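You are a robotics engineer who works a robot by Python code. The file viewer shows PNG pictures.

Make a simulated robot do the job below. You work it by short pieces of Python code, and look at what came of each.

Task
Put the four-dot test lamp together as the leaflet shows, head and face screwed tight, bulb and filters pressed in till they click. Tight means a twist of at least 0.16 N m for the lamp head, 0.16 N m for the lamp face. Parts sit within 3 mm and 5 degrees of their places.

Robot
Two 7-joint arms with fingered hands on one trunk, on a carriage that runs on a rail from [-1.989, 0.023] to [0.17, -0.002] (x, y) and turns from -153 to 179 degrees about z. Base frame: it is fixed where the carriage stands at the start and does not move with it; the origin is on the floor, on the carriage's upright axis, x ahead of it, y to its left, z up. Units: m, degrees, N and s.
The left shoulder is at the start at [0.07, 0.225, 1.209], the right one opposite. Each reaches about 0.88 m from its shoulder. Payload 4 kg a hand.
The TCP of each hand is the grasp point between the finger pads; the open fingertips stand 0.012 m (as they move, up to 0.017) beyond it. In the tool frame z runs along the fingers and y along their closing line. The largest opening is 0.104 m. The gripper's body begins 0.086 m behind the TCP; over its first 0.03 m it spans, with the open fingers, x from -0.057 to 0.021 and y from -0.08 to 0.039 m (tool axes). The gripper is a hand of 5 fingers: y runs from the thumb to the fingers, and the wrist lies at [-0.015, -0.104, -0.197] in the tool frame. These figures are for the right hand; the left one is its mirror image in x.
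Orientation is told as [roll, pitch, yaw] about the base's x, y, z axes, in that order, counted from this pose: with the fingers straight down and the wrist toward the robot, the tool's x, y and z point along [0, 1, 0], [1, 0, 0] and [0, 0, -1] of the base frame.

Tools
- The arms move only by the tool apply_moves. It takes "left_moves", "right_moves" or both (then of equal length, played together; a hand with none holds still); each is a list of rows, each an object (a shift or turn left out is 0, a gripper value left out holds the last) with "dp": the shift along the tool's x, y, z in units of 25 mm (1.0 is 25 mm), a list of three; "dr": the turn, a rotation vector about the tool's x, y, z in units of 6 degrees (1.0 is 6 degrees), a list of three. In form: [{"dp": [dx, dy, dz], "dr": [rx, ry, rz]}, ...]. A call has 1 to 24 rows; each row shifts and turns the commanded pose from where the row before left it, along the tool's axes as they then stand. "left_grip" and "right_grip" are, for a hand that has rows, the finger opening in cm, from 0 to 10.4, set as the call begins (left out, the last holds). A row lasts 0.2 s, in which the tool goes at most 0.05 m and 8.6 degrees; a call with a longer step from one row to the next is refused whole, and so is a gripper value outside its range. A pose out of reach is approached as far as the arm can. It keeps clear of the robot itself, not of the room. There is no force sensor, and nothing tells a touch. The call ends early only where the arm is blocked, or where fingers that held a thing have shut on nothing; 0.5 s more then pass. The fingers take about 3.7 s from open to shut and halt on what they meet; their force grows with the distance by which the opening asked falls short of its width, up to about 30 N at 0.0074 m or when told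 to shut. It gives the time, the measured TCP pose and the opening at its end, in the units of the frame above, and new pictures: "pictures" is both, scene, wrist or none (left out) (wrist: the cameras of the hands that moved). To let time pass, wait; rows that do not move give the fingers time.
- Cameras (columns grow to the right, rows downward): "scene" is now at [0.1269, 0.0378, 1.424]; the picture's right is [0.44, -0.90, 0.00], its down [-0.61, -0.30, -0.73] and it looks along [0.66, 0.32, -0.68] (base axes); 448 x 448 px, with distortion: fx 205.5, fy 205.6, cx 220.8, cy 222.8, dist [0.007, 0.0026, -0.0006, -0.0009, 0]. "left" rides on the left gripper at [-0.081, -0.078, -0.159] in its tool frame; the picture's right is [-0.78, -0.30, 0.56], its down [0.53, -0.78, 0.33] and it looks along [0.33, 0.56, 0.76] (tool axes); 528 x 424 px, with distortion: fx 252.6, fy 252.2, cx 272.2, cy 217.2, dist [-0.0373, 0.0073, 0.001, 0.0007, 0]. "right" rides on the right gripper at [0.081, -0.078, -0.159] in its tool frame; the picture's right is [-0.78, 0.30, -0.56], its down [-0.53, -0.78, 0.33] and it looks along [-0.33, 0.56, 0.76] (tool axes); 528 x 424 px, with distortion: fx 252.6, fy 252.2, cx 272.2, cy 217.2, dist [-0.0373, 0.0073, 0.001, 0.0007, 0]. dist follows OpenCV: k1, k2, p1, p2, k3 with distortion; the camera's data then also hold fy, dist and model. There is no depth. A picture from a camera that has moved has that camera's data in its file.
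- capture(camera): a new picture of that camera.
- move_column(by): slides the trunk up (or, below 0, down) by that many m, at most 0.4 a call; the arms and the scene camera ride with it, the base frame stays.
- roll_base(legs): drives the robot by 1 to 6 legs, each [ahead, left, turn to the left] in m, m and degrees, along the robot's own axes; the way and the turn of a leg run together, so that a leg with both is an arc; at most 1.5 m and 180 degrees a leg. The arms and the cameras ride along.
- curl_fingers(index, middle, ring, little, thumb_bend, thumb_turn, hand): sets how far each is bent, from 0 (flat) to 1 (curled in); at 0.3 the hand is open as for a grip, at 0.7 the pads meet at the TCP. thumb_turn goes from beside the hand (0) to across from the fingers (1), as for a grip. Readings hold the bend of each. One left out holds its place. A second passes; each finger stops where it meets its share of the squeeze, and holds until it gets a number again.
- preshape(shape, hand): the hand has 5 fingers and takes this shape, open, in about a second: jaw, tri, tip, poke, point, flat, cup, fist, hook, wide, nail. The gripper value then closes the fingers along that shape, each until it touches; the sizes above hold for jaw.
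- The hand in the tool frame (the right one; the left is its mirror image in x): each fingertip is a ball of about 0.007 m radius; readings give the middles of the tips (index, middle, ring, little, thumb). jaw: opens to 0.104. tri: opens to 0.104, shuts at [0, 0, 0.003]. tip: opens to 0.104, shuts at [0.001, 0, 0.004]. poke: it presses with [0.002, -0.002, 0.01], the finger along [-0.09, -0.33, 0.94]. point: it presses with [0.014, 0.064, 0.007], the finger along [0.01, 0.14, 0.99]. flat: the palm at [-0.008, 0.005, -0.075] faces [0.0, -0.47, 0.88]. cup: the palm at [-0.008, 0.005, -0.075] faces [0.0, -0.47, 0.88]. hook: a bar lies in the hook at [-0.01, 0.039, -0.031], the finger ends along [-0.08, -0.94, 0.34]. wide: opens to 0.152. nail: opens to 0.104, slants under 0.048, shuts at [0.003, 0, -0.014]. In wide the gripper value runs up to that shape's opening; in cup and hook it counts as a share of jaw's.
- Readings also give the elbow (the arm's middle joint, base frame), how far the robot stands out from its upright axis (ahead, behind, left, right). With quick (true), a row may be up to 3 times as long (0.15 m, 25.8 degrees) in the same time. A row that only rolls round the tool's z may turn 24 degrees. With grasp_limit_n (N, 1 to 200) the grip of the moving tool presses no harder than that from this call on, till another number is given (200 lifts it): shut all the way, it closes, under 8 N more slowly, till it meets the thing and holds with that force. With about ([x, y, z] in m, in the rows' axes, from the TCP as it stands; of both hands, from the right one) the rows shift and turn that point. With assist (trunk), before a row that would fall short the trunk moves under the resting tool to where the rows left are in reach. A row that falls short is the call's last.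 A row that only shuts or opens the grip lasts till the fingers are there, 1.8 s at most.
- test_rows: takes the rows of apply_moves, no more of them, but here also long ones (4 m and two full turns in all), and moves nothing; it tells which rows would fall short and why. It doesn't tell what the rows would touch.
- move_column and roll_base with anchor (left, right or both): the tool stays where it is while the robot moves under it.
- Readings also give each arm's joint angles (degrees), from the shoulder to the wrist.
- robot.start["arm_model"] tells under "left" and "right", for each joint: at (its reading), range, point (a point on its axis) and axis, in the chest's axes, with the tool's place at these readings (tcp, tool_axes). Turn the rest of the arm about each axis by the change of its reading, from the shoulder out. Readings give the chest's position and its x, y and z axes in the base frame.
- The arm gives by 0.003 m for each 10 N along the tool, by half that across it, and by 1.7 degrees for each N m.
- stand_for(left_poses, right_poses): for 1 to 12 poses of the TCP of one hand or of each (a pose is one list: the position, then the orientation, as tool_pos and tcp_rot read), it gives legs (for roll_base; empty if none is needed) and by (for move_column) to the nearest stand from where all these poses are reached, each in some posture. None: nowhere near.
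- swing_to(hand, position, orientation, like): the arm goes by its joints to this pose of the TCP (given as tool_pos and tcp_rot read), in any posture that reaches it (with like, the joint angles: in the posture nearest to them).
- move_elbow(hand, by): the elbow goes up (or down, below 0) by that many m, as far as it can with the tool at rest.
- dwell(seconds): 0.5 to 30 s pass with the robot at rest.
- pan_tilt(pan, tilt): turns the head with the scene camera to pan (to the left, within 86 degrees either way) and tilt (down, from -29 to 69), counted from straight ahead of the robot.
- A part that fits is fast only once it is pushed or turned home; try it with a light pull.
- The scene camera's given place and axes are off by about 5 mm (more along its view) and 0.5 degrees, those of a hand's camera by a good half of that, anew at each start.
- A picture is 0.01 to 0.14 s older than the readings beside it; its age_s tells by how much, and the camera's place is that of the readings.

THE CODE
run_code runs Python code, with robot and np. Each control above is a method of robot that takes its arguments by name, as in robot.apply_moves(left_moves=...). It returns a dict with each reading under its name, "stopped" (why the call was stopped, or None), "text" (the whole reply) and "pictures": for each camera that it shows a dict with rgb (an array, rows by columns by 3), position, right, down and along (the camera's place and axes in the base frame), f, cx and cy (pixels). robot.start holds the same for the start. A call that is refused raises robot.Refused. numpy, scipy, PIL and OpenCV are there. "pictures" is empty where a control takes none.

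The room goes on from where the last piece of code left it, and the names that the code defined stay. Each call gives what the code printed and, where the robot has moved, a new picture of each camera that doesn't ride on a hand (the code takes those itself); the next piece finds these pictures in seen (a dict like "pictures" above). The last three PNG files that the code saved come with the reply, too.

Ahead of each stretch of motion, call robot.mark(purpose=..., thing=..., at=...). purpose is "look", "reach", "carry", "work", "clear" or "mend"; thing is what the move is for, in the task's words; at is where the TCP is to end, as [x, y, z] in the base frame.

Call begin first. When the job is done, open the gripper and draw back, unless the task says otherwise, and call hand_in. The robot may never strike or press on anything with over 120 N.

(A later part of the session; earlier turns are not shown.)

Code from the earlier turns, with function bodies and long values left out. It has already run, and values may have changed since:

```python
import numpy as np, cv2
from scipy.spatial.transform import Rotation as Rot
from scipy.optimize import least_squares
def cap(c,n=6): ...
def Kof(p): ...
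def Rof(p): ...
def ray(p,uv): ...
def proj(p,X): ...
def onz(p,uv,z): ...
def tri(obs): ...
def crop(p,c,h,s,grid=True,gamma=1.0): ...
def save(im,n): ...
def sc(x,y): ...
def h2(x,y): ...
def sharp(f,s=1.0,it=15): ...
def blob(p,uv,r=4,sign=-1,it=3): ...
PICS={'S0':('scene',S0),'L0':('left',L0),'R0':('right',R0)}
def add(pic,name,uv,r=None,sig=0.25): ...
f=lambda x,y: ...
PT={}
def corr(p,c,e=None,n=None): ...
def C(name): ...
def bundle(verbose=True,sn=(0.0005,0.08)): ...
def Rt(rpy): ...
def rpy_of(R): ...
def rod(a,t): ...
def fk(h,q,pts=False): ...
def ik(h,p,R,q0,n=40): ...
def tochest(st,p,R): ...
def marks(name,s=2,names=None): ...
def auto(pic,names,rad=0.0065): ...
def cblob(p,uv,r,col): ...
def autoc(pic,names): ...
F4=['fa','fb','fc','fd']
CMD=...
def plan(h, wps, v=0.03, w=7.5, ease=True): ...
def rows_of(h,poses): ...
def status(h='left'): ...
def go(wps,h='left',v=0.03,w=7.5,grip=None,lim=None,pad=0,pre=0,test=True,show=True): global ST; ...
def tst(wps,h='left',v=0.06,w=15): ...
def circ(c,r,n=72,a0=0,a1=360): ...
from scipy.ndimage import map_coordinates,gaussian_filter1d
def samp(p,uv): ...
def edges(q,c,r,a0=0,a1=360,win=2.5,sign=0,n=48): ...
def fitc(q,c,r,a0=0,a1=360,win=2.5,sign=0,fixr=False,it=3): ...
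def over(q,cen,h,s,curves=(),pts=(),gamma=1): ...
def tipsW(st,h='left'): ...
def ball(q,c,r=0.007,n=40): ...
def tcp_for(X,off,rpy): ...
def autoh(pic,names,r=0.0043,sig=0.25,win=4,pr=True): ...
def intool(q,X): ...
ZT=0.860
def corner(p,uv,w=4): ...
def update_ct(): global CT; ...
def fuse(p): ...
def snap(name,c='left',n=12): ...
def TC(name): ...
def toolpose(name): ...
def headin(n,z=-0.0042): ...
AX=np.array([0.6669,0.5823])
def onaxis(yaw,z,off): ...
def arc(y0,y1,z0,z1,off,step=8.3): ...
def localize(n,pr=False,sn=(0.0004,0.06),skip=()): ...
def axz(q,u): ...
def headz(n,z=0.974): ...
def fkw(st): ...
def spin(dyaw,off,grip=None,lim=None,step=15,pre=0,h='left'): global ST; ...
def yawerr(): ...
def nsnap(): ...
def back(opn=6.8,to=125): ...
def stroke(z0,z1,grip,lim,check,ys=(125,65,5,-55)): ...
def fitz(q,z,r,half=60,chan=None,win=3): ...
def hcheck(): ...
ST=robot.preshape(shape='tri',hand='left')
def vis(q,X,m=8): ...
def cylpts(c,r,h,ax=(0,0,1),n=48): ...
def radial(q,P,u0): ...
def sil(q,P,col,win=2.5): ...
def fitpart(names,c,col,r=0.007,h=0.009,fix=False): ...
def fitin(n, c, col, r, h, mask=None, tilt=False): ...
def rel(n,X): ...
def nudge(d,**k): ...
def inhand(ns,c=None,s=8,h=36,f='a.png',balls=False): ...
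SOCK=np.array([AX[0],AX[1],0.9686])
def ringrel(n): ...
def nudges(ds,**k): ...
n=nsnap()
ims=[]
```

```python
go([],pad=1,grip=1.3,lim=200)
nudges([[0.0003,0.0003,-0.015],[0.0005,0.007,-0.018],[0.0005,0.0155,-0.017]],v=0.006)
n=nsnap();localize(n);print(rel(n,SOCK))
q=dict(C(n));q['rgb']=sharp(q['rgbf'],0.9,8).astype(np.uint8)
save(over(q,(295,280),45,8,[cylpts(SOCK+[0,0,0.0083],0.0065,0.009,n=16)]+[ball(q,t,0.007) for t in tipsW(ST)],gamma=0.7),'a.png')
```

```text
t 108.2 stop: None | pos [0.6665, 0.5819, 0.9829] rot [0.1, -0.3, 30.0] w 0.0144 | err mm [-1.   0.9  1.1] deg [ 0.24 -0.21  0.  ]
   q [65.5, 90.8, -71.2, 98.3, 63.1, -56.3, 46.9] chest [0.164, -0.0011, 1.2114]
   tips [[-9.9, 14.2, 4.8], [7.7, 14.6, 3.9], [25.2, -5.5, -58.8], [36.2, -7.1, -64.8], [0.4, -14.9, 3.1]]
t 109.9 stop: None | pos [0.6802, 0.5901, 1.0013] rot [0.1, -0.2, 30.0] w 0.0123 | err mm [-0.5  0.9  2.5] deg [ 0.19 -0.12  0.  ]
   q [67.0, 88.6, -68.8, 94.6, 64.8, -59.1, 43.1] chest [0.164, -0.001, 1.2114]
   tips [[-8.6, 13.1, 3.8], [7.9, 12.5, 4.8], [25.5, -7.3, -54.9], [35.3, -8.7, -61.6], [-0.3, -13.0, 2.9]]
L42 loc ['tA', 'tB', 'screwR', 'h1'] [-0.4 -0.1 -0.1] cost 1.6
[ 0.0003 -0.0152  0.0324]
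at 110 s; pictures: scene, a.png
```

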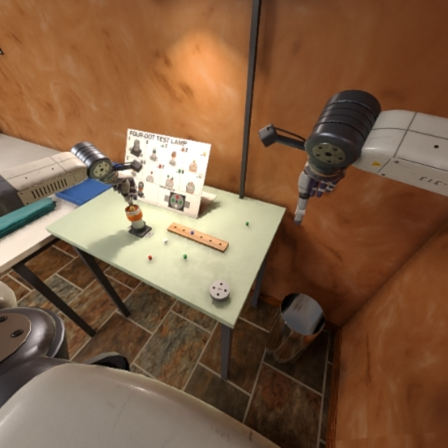

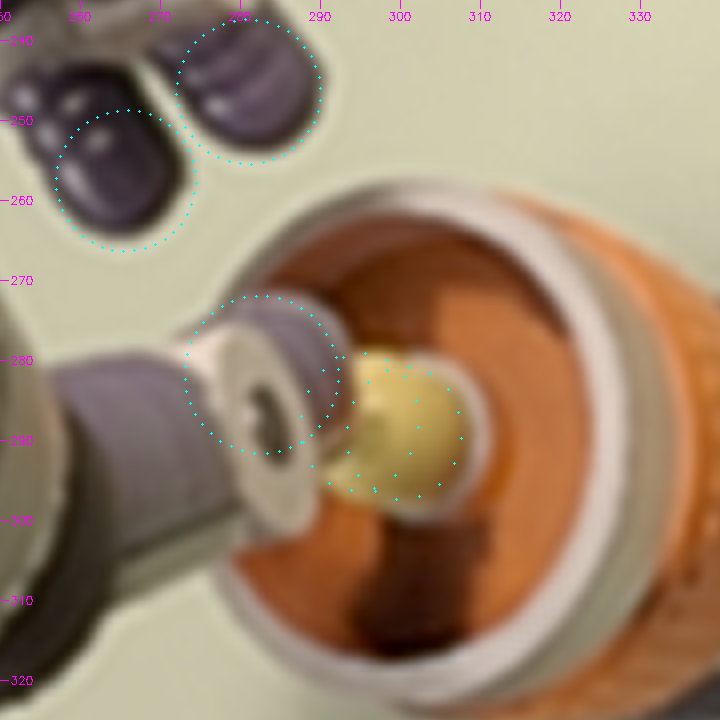

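```python
def look(cen,s=7,h=40,r=0.0065,hh=0.009):
    n=nsnap();localize(n);print('   rel',rel(n,cen),'lag mm',round((toolpose(n)[0][2]-CMD['left'][0][2])*1000,1))
    q=dict(C(n));q['rgb']=sharp(q['rgbf'],0.9,8).astype(np.uint8)
    return n,over(q,(290,278),h,s,[cylpts(cen,r,hh,n=16)],gamma=0.7)
BS=SOCK+[0,0,0.0050]
nudges([[0.0003,-0.0017,0.004],[0.0003,-0.0017,0.0105]],v=[0.0045,0.0022])
n,a=look(BS)
nudge([0,0,0.0045],v=0.0015)
n,b_=look(BS)
save(np.hstack([a,b_]),'a.png')
```

```text
t 110.9 stop: None | pos [0.6778, 0.5894, 0.9929] rot [0.1, -0.3, 30.0] w 0.0129 | err mm [-1.3  0.8  4.6] deg [ 0.24 -0.21  0.  ]
   q [66.0, 88.8, -69.4, 94.9, 64.3, -57.7, 44.0] chest [0.1634, -0.0016, 1.2115]
   tips [[-8.6, 13.1, 3.8], [7.9, 12.5, 4.8], [25.5, -7.3, -54.9], [35.3, -8.7, -61.6], [-0.3, -13.0, 2.9]]
L43 loc ['tA', 'tB', 'screwR', 'h1'] [ 0.1 -0.6  0.1] cost 1.9
   rel [ 0.     -0.013   0.0188] lag mm 4.4
t 111.7 stop: None | pos [0.6777, 0.589, 0.993] rot [-0.1, -0.4, 30.0] w 0.0114 | err mm [-1.4  0.4  9.2] deg [ 0.11 -0.4  -0.  ]
   q [65.9, 88.8, -69.4, 94.7, 64.4, -57.5, 44.0] chest [0.1623, -0.0044, 1.212]
   tips [[-8.6, 13.1, 3.8], [7.9, 12.5, 4.8], [25.5, -7.3, -54.9], [35.3, -8.7, -61.6], [-0.3, -13.0, 2.9]]
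L44 loc ['tA', 'tB', 'screwR', 'h1'] [ 0.1 -0.5  0.1] cost 1.5
   rel [ 0.0003 -0.0128  0.0189] lag mm 9.1
at 112 s; pictures: scene, a.png
```

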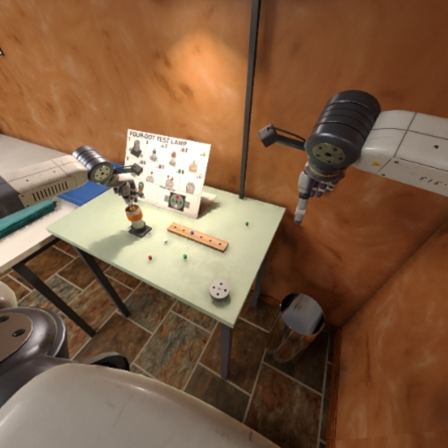

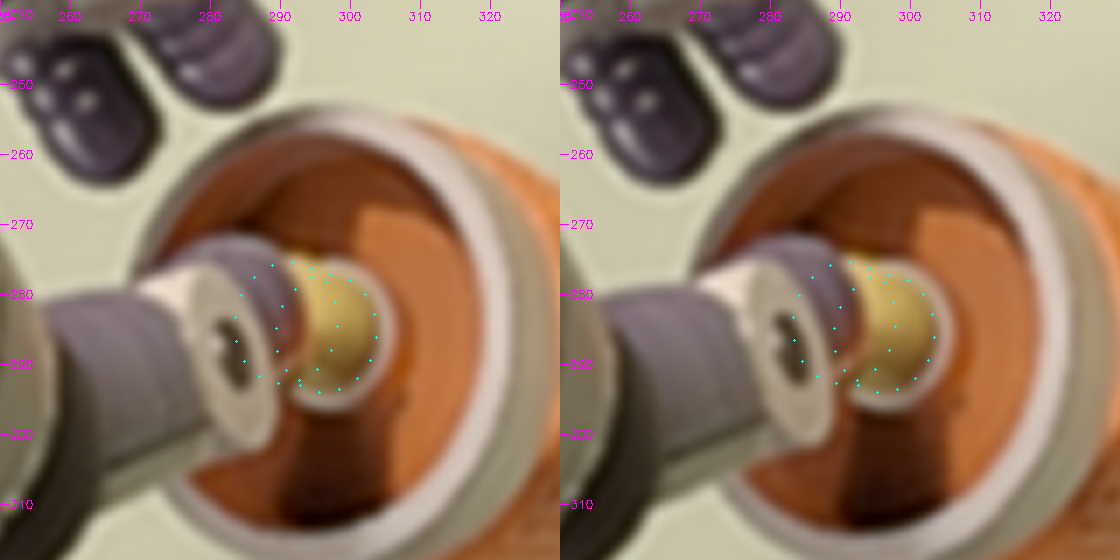

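```python
c=rel('L43',SOCK)  # socket in tool at light contact
nudges([[0,0,-0.011],[-0.0003,-0.007,-0.0125],[-0.0004,-0.0138,-0.011],[-0.0004,-0.0138,0.0045]],v=[0.006,0.008,0.008,0.004])
n,a=look(BS)
go([],pad=1,grip=0,lim=2)
n,b_=look(BS)
save(np.hstack([a,b_]),'a.png')
```

```text
t 113.8 stop: None | pos [0.6665, 0.5826, 0.9821] rot [0.1, -0.3, 30.1] w 0.0124 | err mm [-0.8  1.3  2.8] deg [ 0.24 -0.21  0.1 ]
   q [64.1, 90.7, -70.2, 98.0, 63.0, -55.9, 46.9] chest [0.1637, -0.0022, 1.2112]
   tips [[-8.6, 13.1, 3.8], [7.9, 12.5, 4.8], [25.5, -7.3, -54.9], [35.3, -8.7, -61.6], [-0.1, -14.6, 2.8]]
L45 loc ['tA', 'tB', 'screwR', 'h1'] [-0.1 -0.3  0. ] cost 0.7
   rel [-0.0003  0.0001  0.0073] lag mm 1.9
t 115.5 stop: None | pos [0.6668, 0.5825, 0.9818] rot [0.1, -0.3, 30.1] w 0.0058 | err mm [-0.5  1.2  2.5] deg [ 0.24 -0.21  0.1 ]
   q [64.1, 90.6, -70.2, 97.9, 63.0, -55.9, 46.8] chest [0.1636, -0.0024, 1.2112]
   tips [[-9.1, 9.8, 4.8], [8.7, 10.0, 3.5], [25.0, -6.4, -57.5], [35.7, -8.0, -64.5], [0.0, -13.3, 2.7]]
L46 loc ['tA', 'tB', 'screwR', 'h1'] [-0.1 -0.4 -0. ] cost 1.3
   rel [ 0.     -0.      0.0069] lag mm 1.6
at 115 s; pictures: scene, a.png
```

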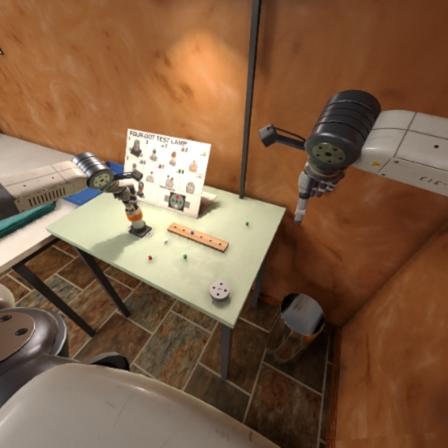

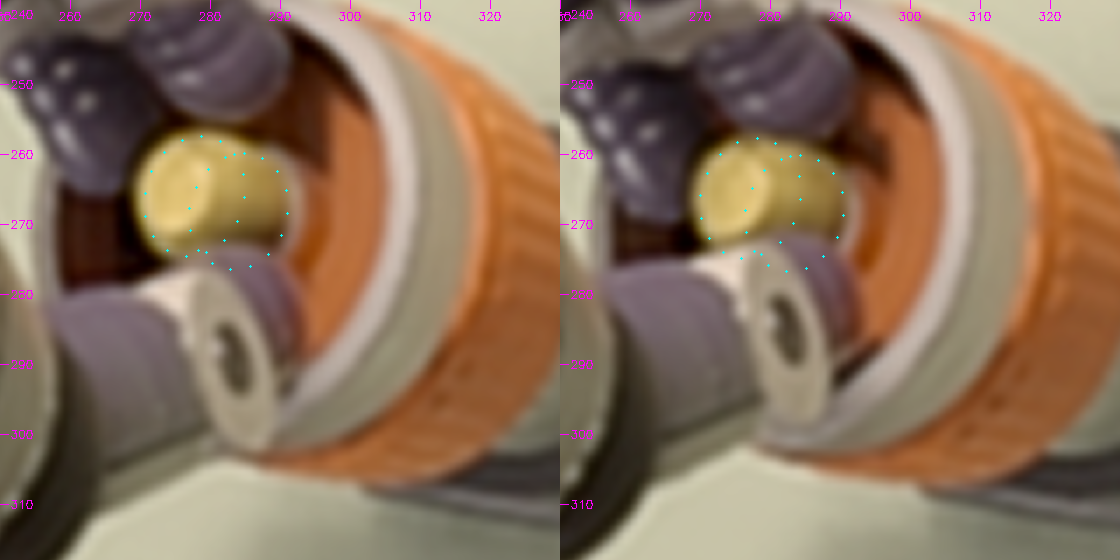

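```python
nudge([0,0,-0.0045],v=0.0015)
n,a=look(BS)
save(np.hstack([b_,a]),'a.png')
```

```text
t 116.5 stop: None | pos [0.6672, 0.5825, 0.9846] rot [0.1, -0.3, 30.1] w 0.0052 | err mm [-0.1  1.2  0.8] deg [ 0.24 -0.21  0.1 ]
   q [64.4, 90.6, -69.8, 97.9, 63.3, -56.4, 46.4] chest [0.1635, -0.0024, 1.2112]
   tips [[-8.5, 8.5, 3.8], [8.7, 8.8, 4.1], [24.9, -5.9, -58.9], [35.8, -6.7, -64.4], [1.0, -12.1, 2.7]]
L47 loc ['tA', 'tB', 'screwR', 'h1'] [-0.4  0.   0. ] cost 1.2
   rel [ 0.     -0.0005  0.0106] lag mm 0.8
at 117 s; pictures: scene, a.png
```

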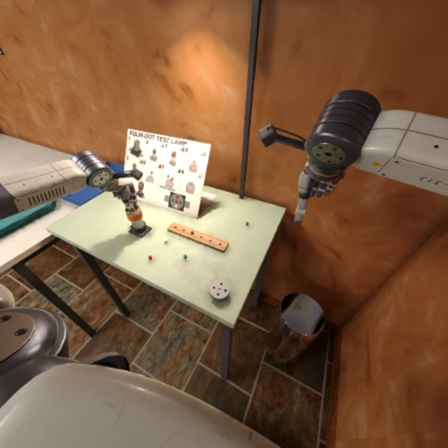

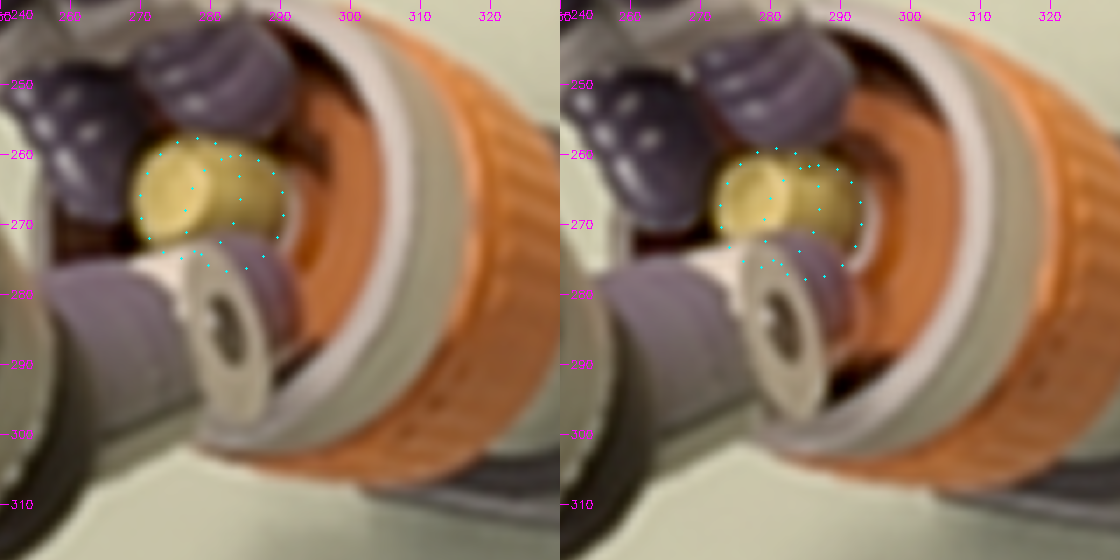

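```python
FC=np.mean([PT[k] for k in F4],0);q=C('L34');print(FC,fitc(q,FC,0.029,a0=30,a1=170,win=5))
CMD['left'][0]=CMD['left'][0]+[-0.0003,0.0011,0.0015];BIAS=np.zeros(3)
p0=CMD['left'][0].copy()
g=tcp_for([FC[0],FC[1],0.912],[0.0003,0.001,0],[0,0,45])
W=[(p0+[0,-0.003,0.02],[0,0,30]),([0.65,0.52,1.01],[0,0,30]),([0.575,0.22,0.95],[0,0,42]),(g,[0,0,45])]
tst(W+[([g[0],g[1],0.878],[0,0,45])])
q_,e=ik('left',*tochest((0.164,0,1.21),[g[0],g[1],0.878],Rt([0,0,45])),PICS['L35'][1]['st']['left_joint angles'],100);print(q_,e)
```

```text
[0.5669 0.18   0.8852] (array([0.5669, 0.18  , 0.8852]), np.float64(0.029532193968316564), 0.0030012862412675395)
every row is in reach
left fingertips at the last pose, as now bent (base frame): [[0.58, 0.179, 0.873], [0.568, 0.191, 0.873], [0.545, 0.191, 0.936], [0.537, 0.199, 0.942], [0.559, 0.171, 0.874]]
[  67.9603   41.3635  -96.8284  132.5622   37.4564 -112.9415  133.7695] 6.284562248883352e-05
at 117 s; pictures: scene
```

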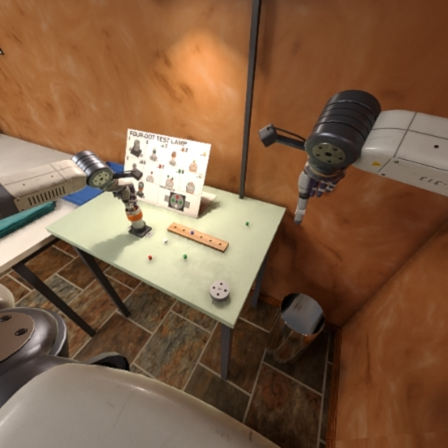

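```python
g=tcp_for([FC[0],FC[1],0.912],[0.0003,0.001,0],[0,0,40])
W=[(p0+[0,-0.001,0.02],[0,0,30]),([0.655,0.53,1.01],[0,0,30]),([0.575,0.22,0.95],[0,0,38]),(g,[0,0,40])]
robot.mark(purpose='reach',thing='lamp face',at=[g[0],g[1],0.880])
go(W,v=[0.01,0.027,0.036,0.019],grip=7.8,lim=200)
n=nsnap();autoh(n,['fa','fb','fc','fd']);localize(n);print(rel(n,FC))
q=C(n);save(over(q,(300,275),65,6,[circ(FC,0.0295),circ([FC[0],FC[1],ZT],0.0295)]+[ball(q,t,0.0065) for t in tipsW(ST)[[0,1,4]]],gamma=0.7),'a.png')
```

```text
t 120.6 stop: None | pos [0.5673, 0.1779, 0.9094] rot [-0.1, -0.4, 40.0] w 0.0765 | err mm [ 1.  -1.2 -2.6] deg [ 0.18 -0.37 -0.  ]
   q [71.0, 43.4, -94.5, 136.5, 39.4, -113.3, 128.7] chest [0.1631, -0.0023, 1.21]
   tips [[-7.5, 46.2, 4.0], [8.7, 45.8, 4.3], [25.0, -6.8, -55.6], [38.1, -7.4, -61.5], [0.1, -46.3, 2.6]]
L48 fa [ 0.9 -0.8] 3.72 0.01
L48 fb [ 1.  -1.3] 3.65 0.06
L48 fc [ 0.9 -1.3] 3.61 0.01
L48 fd [ 1.1 -1.1] 3.81 0.0
L48 loc ['fa', 'fb', 'fc', 'fd', 'h1', 'h2', 'h4', 'h5', 'h6'] [-0.8  0.4  0.6] cost 5.7
[0.0005 0.0008 0.0251]
at 121 s; pictures: scene, a.png
```

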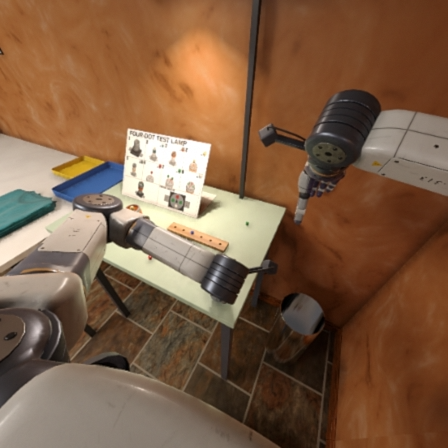

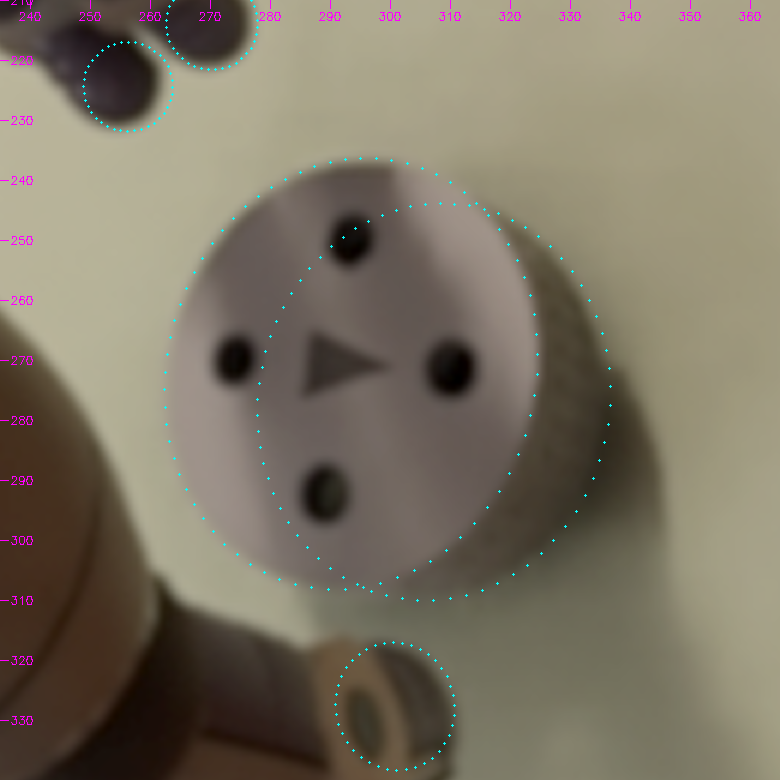

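```python
c=rel(n,FC)
nudge(c-[0.0003,0.0003,-0.0075],v=0.011,grip=7.4)
def holes_tool(n,cen,ang):
    t=TC(n);out=[]
    for k in range(4):
        a=np.radians(ang+90*k);c0=np.array(cen)+0.0175*np.array([np.cos(a),np.sin(a),0])
        u=blob(t,proj(t,c0),7.5);c,r,e=fitc(t,onz(t,u,c0[2]),0.0039,sign=1);out.append(np.r_[c,r,e/1000])
    return np.array(out)
n=nsnap();localize(n);c=rel(n,FC);d=rel(n,PT['fa'])-c;ang=np.degrees(np.arctan2(d[1],d[0]));hs=holes_tool(n,c,ang);print(c,ang,'\n',hs*1000)
ims=[over(TC(n),(285,270),58,5,[circ(c,0.0295)],gamma=0.7)]
if np.linalg.norm(hs[0,:2]-(c+d)[:2])<0.002:
    go([],pad=1,grip=4.9,lim=10)
    n=nsnap();hs=holes_tool(n,c,ang);print(hs*1000);ims.append(over(TC(n),(285,270),58,5,[circ(c,0.0295)],gamma=0.7))
save(np.hstack(ims),'a.png')
```

```text
t 121.7 stop: None | pos [0.5676, 0.1782, 0.8783] rot [-0.1, -0.3, 40.1] w 0.0725 | err mm [ 1.1 -1.5 -1.1] deg [ 0.12 -0.29  0.1 ]
   q [71.0, 42.9, -101.1, 133.8, 35.7, -108.6, 131.2] chest [0.1635, -0.0019, 1.2113]
   tips [[-8.2, 43.7, 4.4], [8.4, 43.8, 4.0], [25.5, -7.0, -55.2], [36.4, -8.0, -61.8], [0.0, -44.2, 3.2]]
L49 loc ['tA', 'tB', 'h1', 'h2', 'h4', 'h5', 'h6'] [-0.4  0.3 -0.1] cost 2.1
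[ 0.0004  0.0005 -0.0071] -150.71691058156307 
 [[-15.1544  -8.2376  -7.1348   3.8461   0.0438]
 [  8.4348 -14.9844  -7.1348   3.8394   0.0689]
 [ 14.9783   8.6838  -7.1348   3.6662   0.0095]
 [ -8.8081  15.3291  -7.1348   3.8973   0.0564]]
t 123.1 stop: None | pos [0.5676, 0.1782, 0.8784] rot [-0.1, -0.3, 40.1] w 0.052 | err mm [ 1.1 -1.5 -1. ] deg [ 0.12 -0.29  0.1 ]
   q [71.0, 42.9, -101.1, 133.8, 35.7, -108.7, 131.2] chest [0.1635, -0.0019, 1.2113]
   tips [[-8.1, 33.8, 4.5], [8.8, 34.6, 4.2], [24.0, -7.4, -61.9], [36.3, -7.9, -68.0], [0.9, -32.7, 3.2]]
[[-15.0741  -7.3233  -7.1348   3.8591   0.0606]
 [  8.6781 -14.1092  -7.1348   3.8088   0.0778]
 [ 15.393    9.4741  -7.1348   3.6569   0.0153]
 [ -8.4245  16.2211  -7.1348   3.8671   0.074 ]]
at 123 s; pictures: scene, a.png
```

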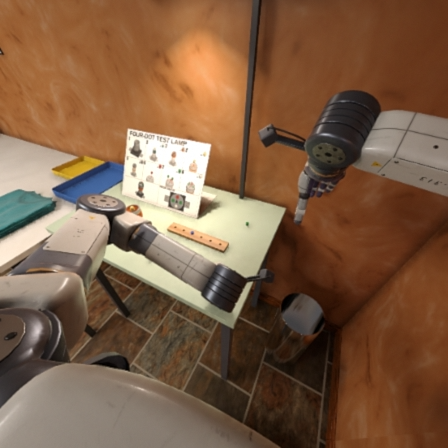

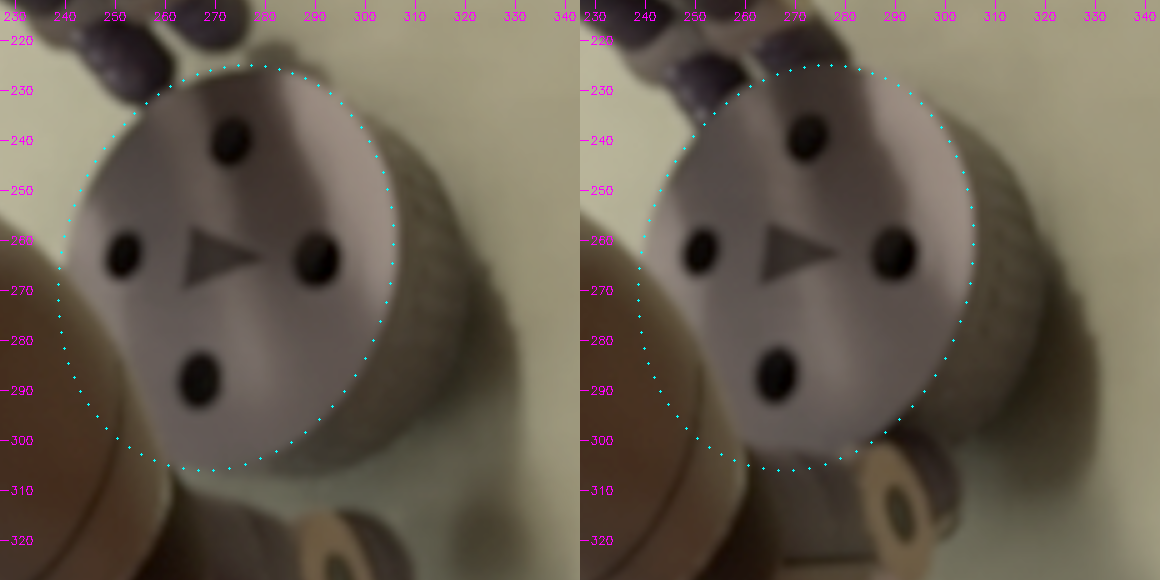

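```python
OFF=[0.0002,0.0010];FANG=ang
p0=CMD['left'][0].copy();g=onaxis(115,1.007,OFF)
W=[(p0+[0,0.003,0.03],[0,0,40]),([0.59,0.28,0.97],[0,0,50]),([0.662,0.555,1.02],[0,0,107]),g]
tst(W)
robot.mark(purpose='carry',thing='lamp face',at=[g[0][0],g[0][1],0.989])
go(W,v=[0.015,0.035,0.036,0.015],w=8)
n=nsnap();localize(n);hs=holes_tool(n,[0.0002,0.001,-0.0071],FANG);print(hs*1000,hs.mean(0)*1000);print(rel(n,SOCK+[0,0,0.006]))
q=C(n);save(over(q,(305,285),65,7,[circ(SOCK+[0,0,-0.0352],0.0263),circ(SOCK+[0,0,-0.005],0.0263)],[PT['screwR'],PT['tA'],PT['tB']],gamma=0.7),'a.png')
```

```text
every row is in reach
left fingertips at the last pose, as now bent (base frame): [[0.66, 0.615, 1.003], [0.645, 0.608, 1.003], [0.648, 0.564, 1.069], [0.638, 0.558, 1.075], [0.681, 0.551, 1.004]]
t 127.5 stop: None | pos [0.6662, 0.5794, 1.0059] rot [-0.5, 0.1, 115.2] w 0.0521 | err mm [-1.3 -2.1 -1.1] deg [ 0.12 -0.5   0.2 ]
   q [89.5, 68.1, -90.6, 81.0, 59.4, -110.4, 122.8] chest [0.1645, -0.0033, 1.2112]
   tips [[-8.1, 33.8, 4.5], [8.8, 34.6, 4.2], [24.7, -4.1, -65.7], [36.8, -5.7, -70.2], [0.9, -32.7, 3.2]]
L51 loc ['tA', 'tB'] [-0.2  0.3  0. ] cost 4.1
[[-15.051   -7.2602  -7.1      3.9338   0.0065]
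 [ 13.0729 -15.3232  -7.1      4.7707   0.3443]
 [ 15.2651   9.3948  -7.1      3.8806   0.0493]
 [ -8.276   16.4229  -7.1      3.8476   0.0785]] [ 1.2528  0.8086 -7.1     4.1082  0.1197]
[-0.0013  0.0014  0.0318]
at 127 s; pictures: scene, a.png
```

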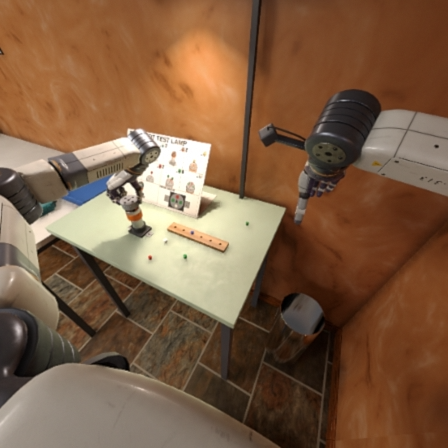

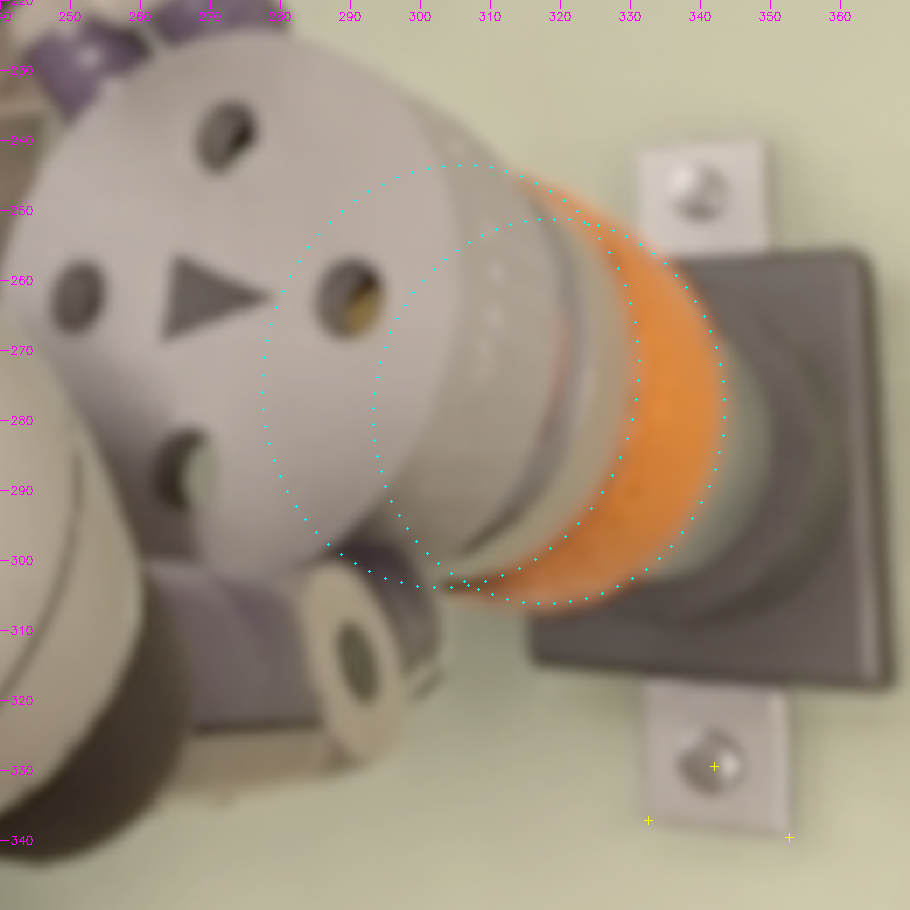

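```python
CMD['left'][0]=CMD['left'][0]+[0,-0.0012,-0.0008]
def facepose(n,ang0,z0=-0.0071):
    # centre and turn of the face in the tool frame, from the hole edges
    t=TC(n);x=np.array([0.0002,0.001,np.radians(ang0)*0.0175])
    hc=lambda x,k:np.array([x[0]+0.01745*np.cos(x[2]/0.0175+k*np.pi/2),x[1]+0.01745*np.sin(x[2]/0.0175+k*np.pi/2),z0])
    g=t['rgbf'].mean(2)
    def score(x): 
        s=0
        for k in range(4):
            a=proj(t,circ(hc(x,k),0.0029,16));b=proj(t,circ(hc(x,k),0.0049,16));va=map_coordinates(g,a.T[::-1],order=1);vb=map_coordinates(g,b.T[::-1],order=1);s+=np.tanh((vb-va)/25).mean()
        return s
    best=max(([dx,dy,x[2]+np.radians(da)*0.0175] for dx in np.arange(-.003,.0041,.001) for dy in np.arange(-.002,.0051,.001) for da in range(-42,45,3)),key=score);x=np.array(best)
    for it in range(2):
        E=[np.array([onz(t,u,z0) for u in edges(t,hc(x,k),0.00385,win=1.8,sign=1,n=24)[0]]) for k in range(4)]
        s=least_squares(lambda x:np.concatenate([np.linalg.norm(E[k]-hc(x,k),axis=1)-0.00385 for k in range(4)])*1000,x,x_scale=1e-3,loss='cauchy',f_scale=0.3);x=s.x
    return np.array([x[0],x[1],z0]),np.degrees(x[2]/0.0175),[proj(t,hc(x,k)) for k in range(4)]
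def fcheck():
    n=nsnap();localize(n);c,a,us=facepose(n,FANG);z,lat=axz(C(n),proj(TC(n),c))
    print('   face in tool',(c*1000).round(1),'ang %.1f'%a,'top z %.4f side %.1f'%(z,lat),'tcp z %.4f'%toolpose(n)[0][2],'fk',fkw(ST)[1]);return n
nudges([[-0.0014,0.0003,0.008],[-0.0014,0.0003,0.0185]],v=[0.004,0.003])
n=fcheck()
save(np.hstack([crop(C(k),(300,280),(65,60),5,gamma=0.8) for k in ['L51',n]]),'a.png')
```

```text
t 129.1 stop: None | pos [0.6681, 0.5808, 0.99] rot [-0.2, 0.0, 115.1] w 0.0521 | err mm [-0.5 -0.3  2.3] deg [ 0.08 -0.18  0.1 ]
   q [87.6, 67.6, -90.8, 79.9, 59.3, -108.7, 123.2] chest [0.164, -0.0024, 1.2108]
   tips [[-8.1, 33.8, 4.5], [8.8, 34.6, 4.2], [24.7, -4.1, -65.7], [36.8, -5.7, -70.2], [0.9, -32.7, 3.2]]
L52 loc ['tA', 'tB'] [-0.2  0.8  0.1] cost 5.4
   face in tool [ 0.2  1.2 -7.1] ang -151.2 top z 0.9984 side -0.4 tcp z 0.9910 fk [ -0.0961   0.018  115.1338]
at 129 s; pictures: scene, a.png
```

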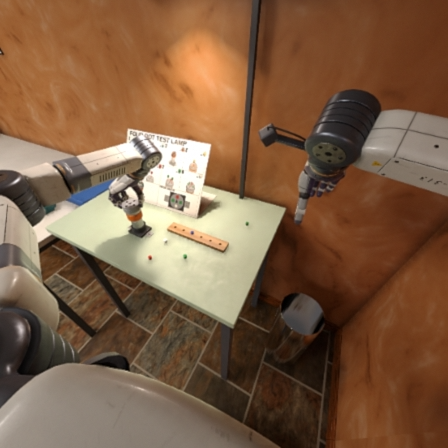

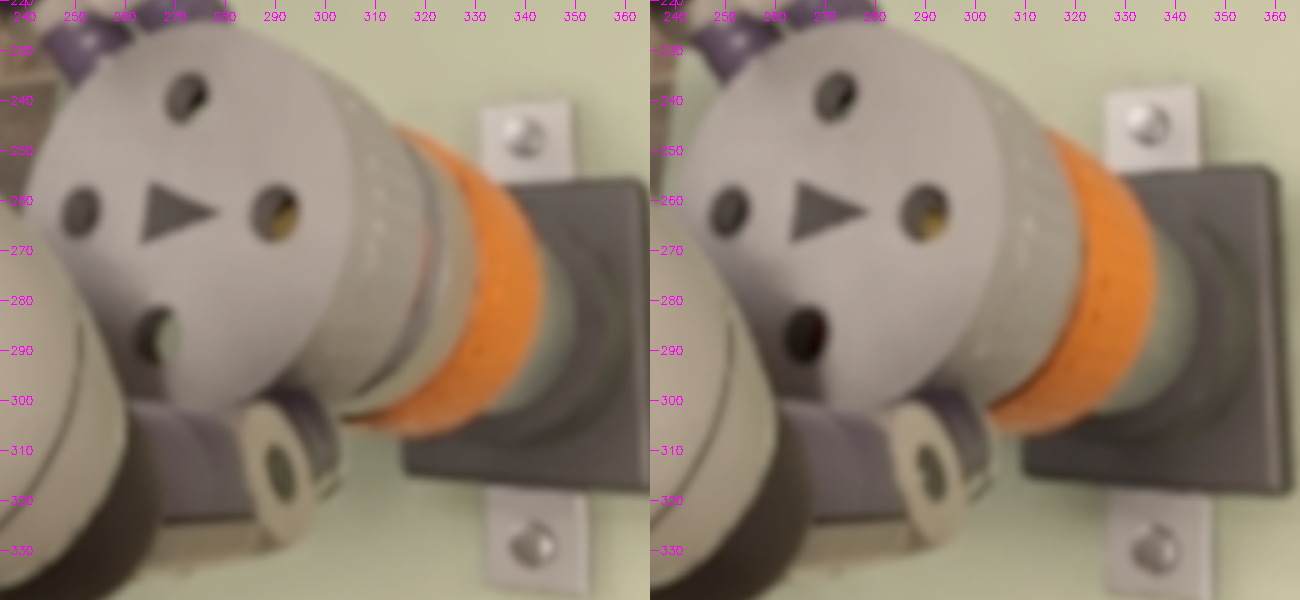

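```python
robot.mark(purpose='work',thing='lamp face',at=onaxis(-55,0.988,OFF)[0].tolist())
ns=[]
for a,b_,z0,z1 in [(115,35,0.9885,0.9882),(35,-55,0.9882,0.9878)]:
    go(arc(a,b_,z0,z1,OFF),w=8.5);ns.append(fcheck())
    if yawerr()>0.3: print('RESISTANCE');break
save(np.hstack([crop(C(k),(300,280),(65,60),4,gamma=0.8) for k in ns]),'a.png')
```

```text
t 131.4 stop: None | pos [0.6663, 0.5822, 0.9907] rot [0.2, -0.5, 35.3] w 0.0518 | err mm [0.1 0.6 2.5] deg [ 0.45 -0.29  0.3 ]
   q [83.8, 90.1, -88.1, 99.1, 59.9, -60.4, 53.3] chest [0.1638, -0.0024, 1.2107]
   tips [[-8.6, 33.5, 4.4], [9.7, 33.5, 4.0], [24.7, -4.1, -65.7], [36.8, -5.7, -70.2], [-0.7, -33.6, 3.0]]
L53 loc ['tA', 'tB', 'screwR', 'h1'] [ 0.  -0.3  0. ] cost 1.0
   face in tool [-0.1  0.6 -7.1] ang -151.6 top z 0.9975 side 0.0 tcp z 0.9902 fk [ 0.0285 -0.6521 35.3207]
RESISTANCE
at 131 s; pictures: scene, a.png
```

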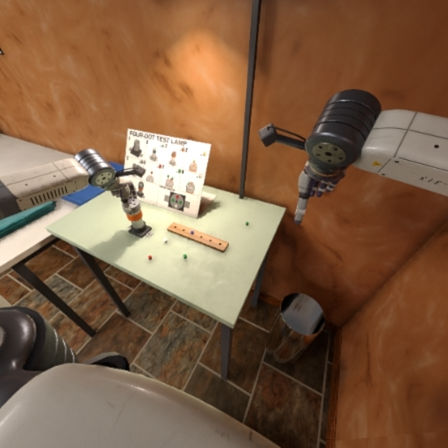

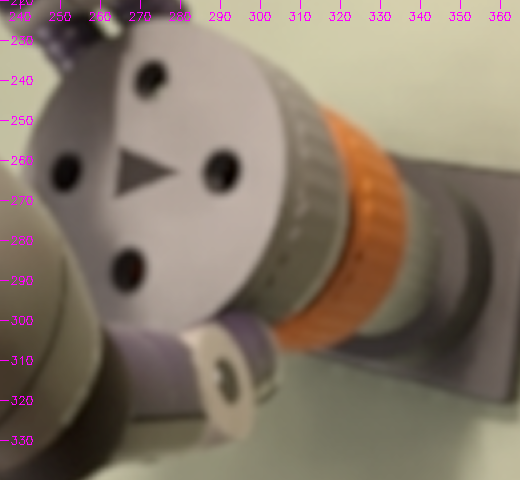

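```python
go(arc(35,-55,0.9888,0.9884,OFF),w=8.5);ns.append(fcheck())
save(np.hstack([crop(C(k),(300,280),(65,60),4,gamma=0.8) for k in ns]),'a.png')
```

```text
t 133.9 stop: None | pos [0.667, 0.5838, 0.9894] rot [0.5, -0.5, -54.9] w 0.0514 | err mm [0.8 0.8 1. ] deg [-0.12 -0.7   0.1 ]
   q [87.0, 78.5, -91.1, 59.0, 128.5, -77.2, -80.1] chest [0.1643, -0.0019, 1.2111]
   tips [[-9.4, 33.3, 3.3], [9.7, 33.5, 4.0], [24.7, -4.1, -65.7], [36.8, -5.7, -70.2], [-0.1, -33.3, 3.3]]
L54 loc ['tA', 'tB', 'screwR', 'h1', 'h2', 'h4', 'h5', 'h6'] [-0.  -0.2  0.1] cost 1.1
   face in tool [-0.2  1.1 -7.1] ang -152.3 top z 0.9969 side 0.2 tcp z 0.9898 fk [  0.4542  -0.5844 -54.8802]
at 134 s; pictures: scene, a.png
```

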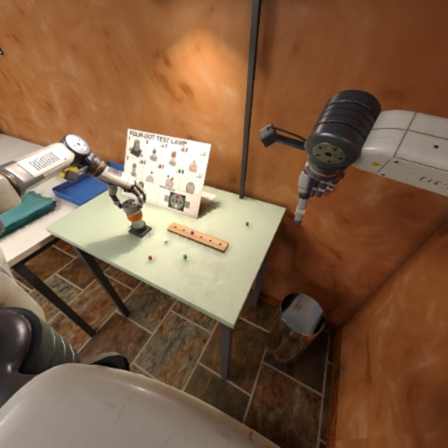

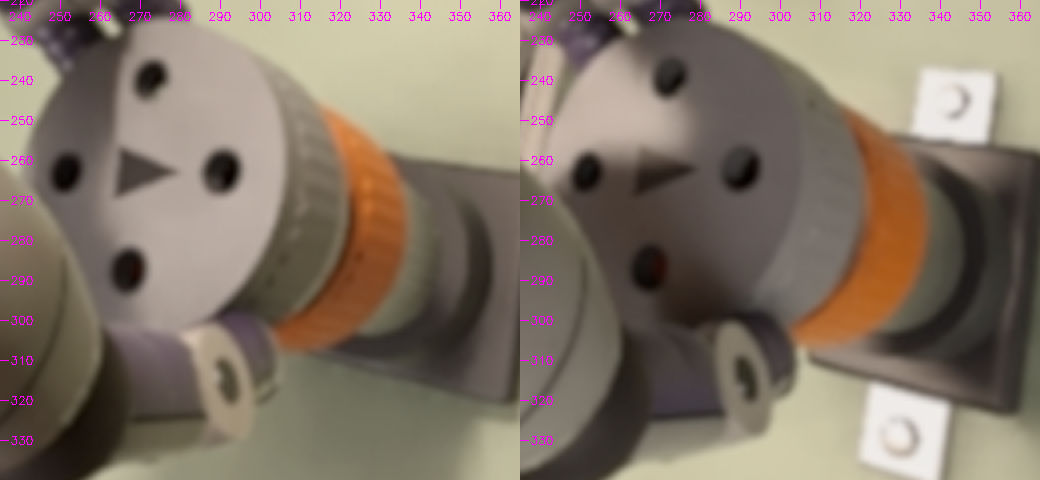

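```python
def stroke(z0,z1,grip,lim,check,ys=(125,35,-55)):
    go([],pad=1,grip=grip,lim=lim,show=False);ns=[]
    for a,b_ in zip(ys[:-1],ys[1:]):
        f=lambda y:z0+(z1-z0)*(ys[0]-y)/(ys[0]-ys[-1])
        go(arc(a,b_,f(a),f(b_),OFF),w=8.5);ns.append(check())
        if yawerr()>0.45 or ST['stopped']: print('RESISTANCE');break
    save(np.hstack([crop(C(n),(300,275),(62,55),4,gamma=0.8) for n in ns]),'a.png')
BIAS=np.array([0.0003,0.0004,0])
back(7.3)
stroke(0.9880,0.9870,4.9,10,fcheck,ys=(125,-55))
```

```text
t 138.1 stop: None | pos [0.6681, 0.5833, 0.9896] rot [-0.4, 0.3, 125.4] w 0.0735 | err mm [0.5 1.7 1.2] deg [-0.01 -0.5   0.4 ]
   q [87.2, 64.9, -90.3, 74.6, 62.3, -112.2, 130.6] chest [0.1637, -0.0023, 1.2121]
   tips [[-9.1, 42.7, 4.2], [8.8, 43.9, 4.0], [24.2, -6.9, -55.4], [35.7, -7.8, -61.7], [-0.2, -44.1, 2.8]]
t 144.2 stop: None | pos [0.6663, 0.5829, 0.9891] rot [0.2, -0.3, -54.7] w 0.0513 | err mm [0.4 0.3 2.1] deg [-0.13 -0.34  0.3 ]
   q [87.8, 78.4, -92.3, 59.1, 128.6, -77.0, -79.7] chest [0.1645, -0.0016, 1.2111]
   tips [[-8.4, 32.8, 4.1], [8.9, 34.3, 3.6], [25.5, -3.9, -65.5], [37.3, -4.3, -70.3], [0.0, -33.4, 2.6]]
L55 loc ['tA', 'tB', 'screwR', 'h1', 'h2', 'h4', 'h5', 'h6'] [ 0.   0.1 -0.1] cost 0.6
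   face in tool [ 0.2  0.8 -7.1] ang -152.2 top z 0.9956 side 0.1 tcp z 0.9891 fk [  0.1644  -0.3144 -54.6446]
at 144 s; pictures: scene, a.png
```

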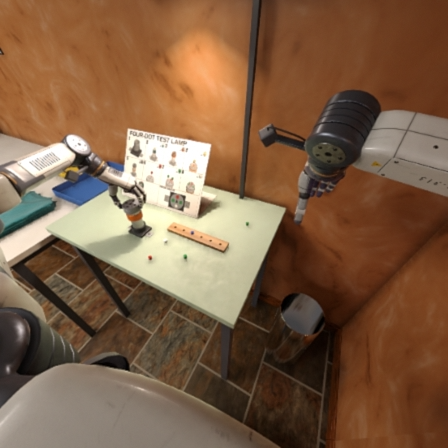

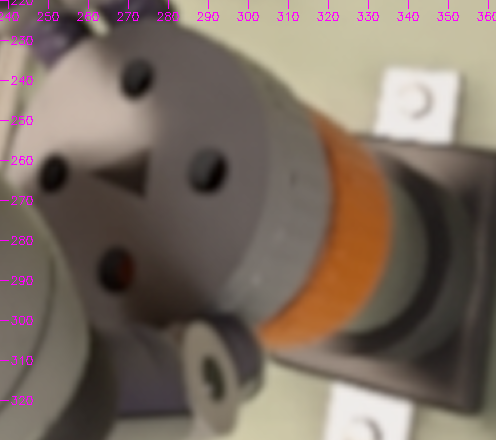

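```python
CMD['left'][0]=CMD['left'][0]+[0,0.0005,0.0012];CMD['left'][1]=Rot.from_euler('z',0.25,degrees=True).as_matrix()@CMD['left'][1]
back(7.3)
stroke(0.9880,0.9870,4.9,10,fcheck,ys=(125,35,-55))
```

```text
t 148.3 stop: None | pos [0.6685, 0.5805, 0.99] rot [-0.1, -0.1, 125.1] w 0.0742 | err mm [ 1.2 -1.2  1.8] deg [ 0.14 -0.02  0.1 ]
   q [87.4, 64.7, -90.4, 74.6, 62.1, -112.5, 130.2] chest [0.1647, -0.0019, 1.2107]
   tips [[-8.7, 44.1, 4.5], [9.0, 43.2, 5.6], [25.5, -7.1, -55.7], [35.6, -9.6, -61.9], [0.2, -44.6, 2.9]]
t 153.1 stop: None | pos [0.667, 0.5807, 0.9897] rot [0.2, -0.1, 35.1] w 0.0516 | err mm [ 1.1 -0.5  2.2] deg [0.22 0.03 0.1 ]
   q [86.6, 90.0, -90.9, 99.1, 60.3, -60.6, 53.0] chest [0.1646, -0.0013, 1.2111]
   tips [[-9.1, 33.2, 4.4], [8.6, 34.1, 3.6], [25.7, -5.3, -65.0], [37.5, -4.3, -70.1], [-0.6, -34.1, 3.7]]
L56 loc ['tA', 'tB', 'screwR', 'h1'] [-0.2  0.2 -0.1] cost 1.1
   face in tool [-0.2 -0.2 -7.1] ang -152.3 top z 0.9954 side -0.3 tcp z 0.9894 fk [ 0.0437 -0.2474 35.1099]
t 155.7 stop: None | pos [0.6674, 0.5812, 0.9894] rot [0.3, -0.4, -54.9] w 0.0518 | err mm [ 1.5 -1.4  2.4] deg [-0.16 -0.48  0.1 ]
   q [87.4, 78.2, -91.7, 59.1, 128.4, -77.0, -79.9] chest [0.1649, -0.0013, 1.2114]
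   tips [[-9.1, 33.2, 4.4], [8.5, 31.9, 3.9], [25.7, -5.3, -65.0], [37.5, -4.3, -70.1], [-2.1, -35.5, 2.8]]
L57 loc ['tA', 'tB', 'screwR', 'h1', 'h2', 'h4', 'h5', 'h6'] [ 0.2  0.4 -0.1] cost 2.2
   face in tool [-1.3 -1.1 -7.1] ang -154.1 top z 0.9948 side -0.1 tcp z 0.9889 fk [  0.4189  -0.336  -55.0137]
at 156 s; pictures: scene, a.png
```

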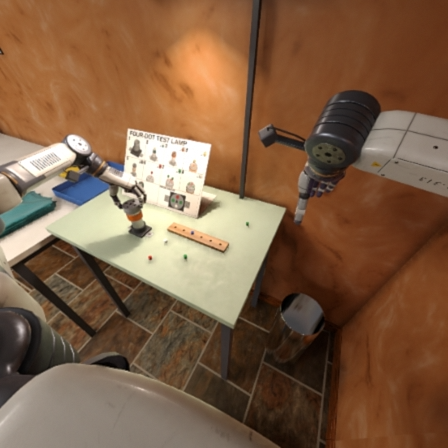

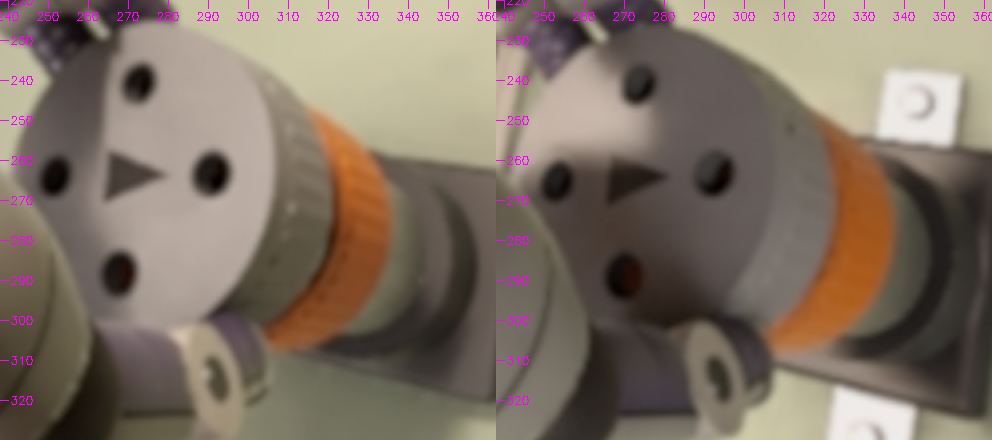

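```python
CMD['left'][0]=CMD['left'][0]+[0.0012,-0.0011,0.0019];BIAS=np.zeros(3)
def back2(opn,z,to=125):
    global ST
    y=rpy_of(CMD['left'][1])[2];pe=onaxis(to,z,OFF)[0];n=int(np.ceil((to-y)/15))
    poses=[tuple(CMD['left'])]*2+[(pe,Rt([0,0,y]))]+[(pe,Rt([0,0,y+(to-y)*k/n])) for k in range(1,n+1)]
    ST=robot.apply_moves(left_moves=rows_of('left',poses),left_grip=opn);CMD['left']=list(poses[-1]);status()
back2(7.3,0.9868)
stroke(0.9866,0.9857,4.9,10,fcheck,ys=(125,35,-55))
```

```text
t 160.4 stop: None | pos [0.6682, 0.5824, 0.9868] rot [-0.5, 0.4, 124.9] w 0.0757 | err mm [0.6 0.8 0. ] deg [-0.04 -0.64 -0.1 ]
   q [88.3, 65.1, -92.1, 74.9, 62.9, -111.2, 130.5] chest [0.1639, -0.0026, 1.2115]
   tips [[-9.7, 44.2, 4.7], [8.5, 43.3, 4.5], [25.6, -6.4, -54.6], [36.1, -8.0, -62.3], [-0.4, -45.0, 3.6]]
t 165.0 stop: None | pos [0.6676, 0.5818, 0.9861] rot [-0.1, 0.0, 34.9] w 0.0513 | err mm [ 1.4  0.2 -0.1] deg [-0.08 -0.06 -0.1 ]
   q [84.9, 89.9, -89.6, 98.6, 60.6, -60.1, 52.7] chest [0.1643, -0.0024, 1.2115]
   tips [[-8.3, 32.0, 4.0], [8.2, 33.2, 3.5], [25.6, -4.0, -65.8], [36.8, -6.4, -71.0], [-0.3, -35.5, 3.0]]
L58 loc ['tA', 'tB', 'screwR', 'h1'] [-0.2  0.  -0. ] cost 0.5
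   face in tool [ 1.   0.2 -7.1] ang -153.2 top z 0.9943 side 0.0 tcp z 0.9860 fk [-0.053  -0.0318 35.0525]
t 167.6 stop: None | pos [0.6669, 0.5814, 0.9855] rot [0.0, -0.3, -55.2] w 0.0514 | err mm [ 0.7 -1.6 -0.2] deg [-0.25 -0.17 -0.2 ]
   q [88.9, 78.0, -94.4, 58.5, 129.5, -77.0, -80.7] chest [0.1652, -0.0023, 1.2122]
   tips [[-8.3, 32.0, 4.0], [9.1, 33.5, 4.1], [25.6, -4.0, -65.8], [36.8, -6.4, -71.0], [-0.5, -35.5, 2.6]]
L59 loc ['tA', 'tB', 'screwR', 'h1', 'h2', 'h4', 'h5', 'h6'] [ 0.   0.4 -0.1] cost 1.0
   face in tool [ 0.4  0.3 -7.1] ang -154.8 top z 0.9934 side -0.2 tcp z 0.9854 fk [  0.0225  -0.2481 -55.1846]
at 168 s; pictures: scene, a.png
```

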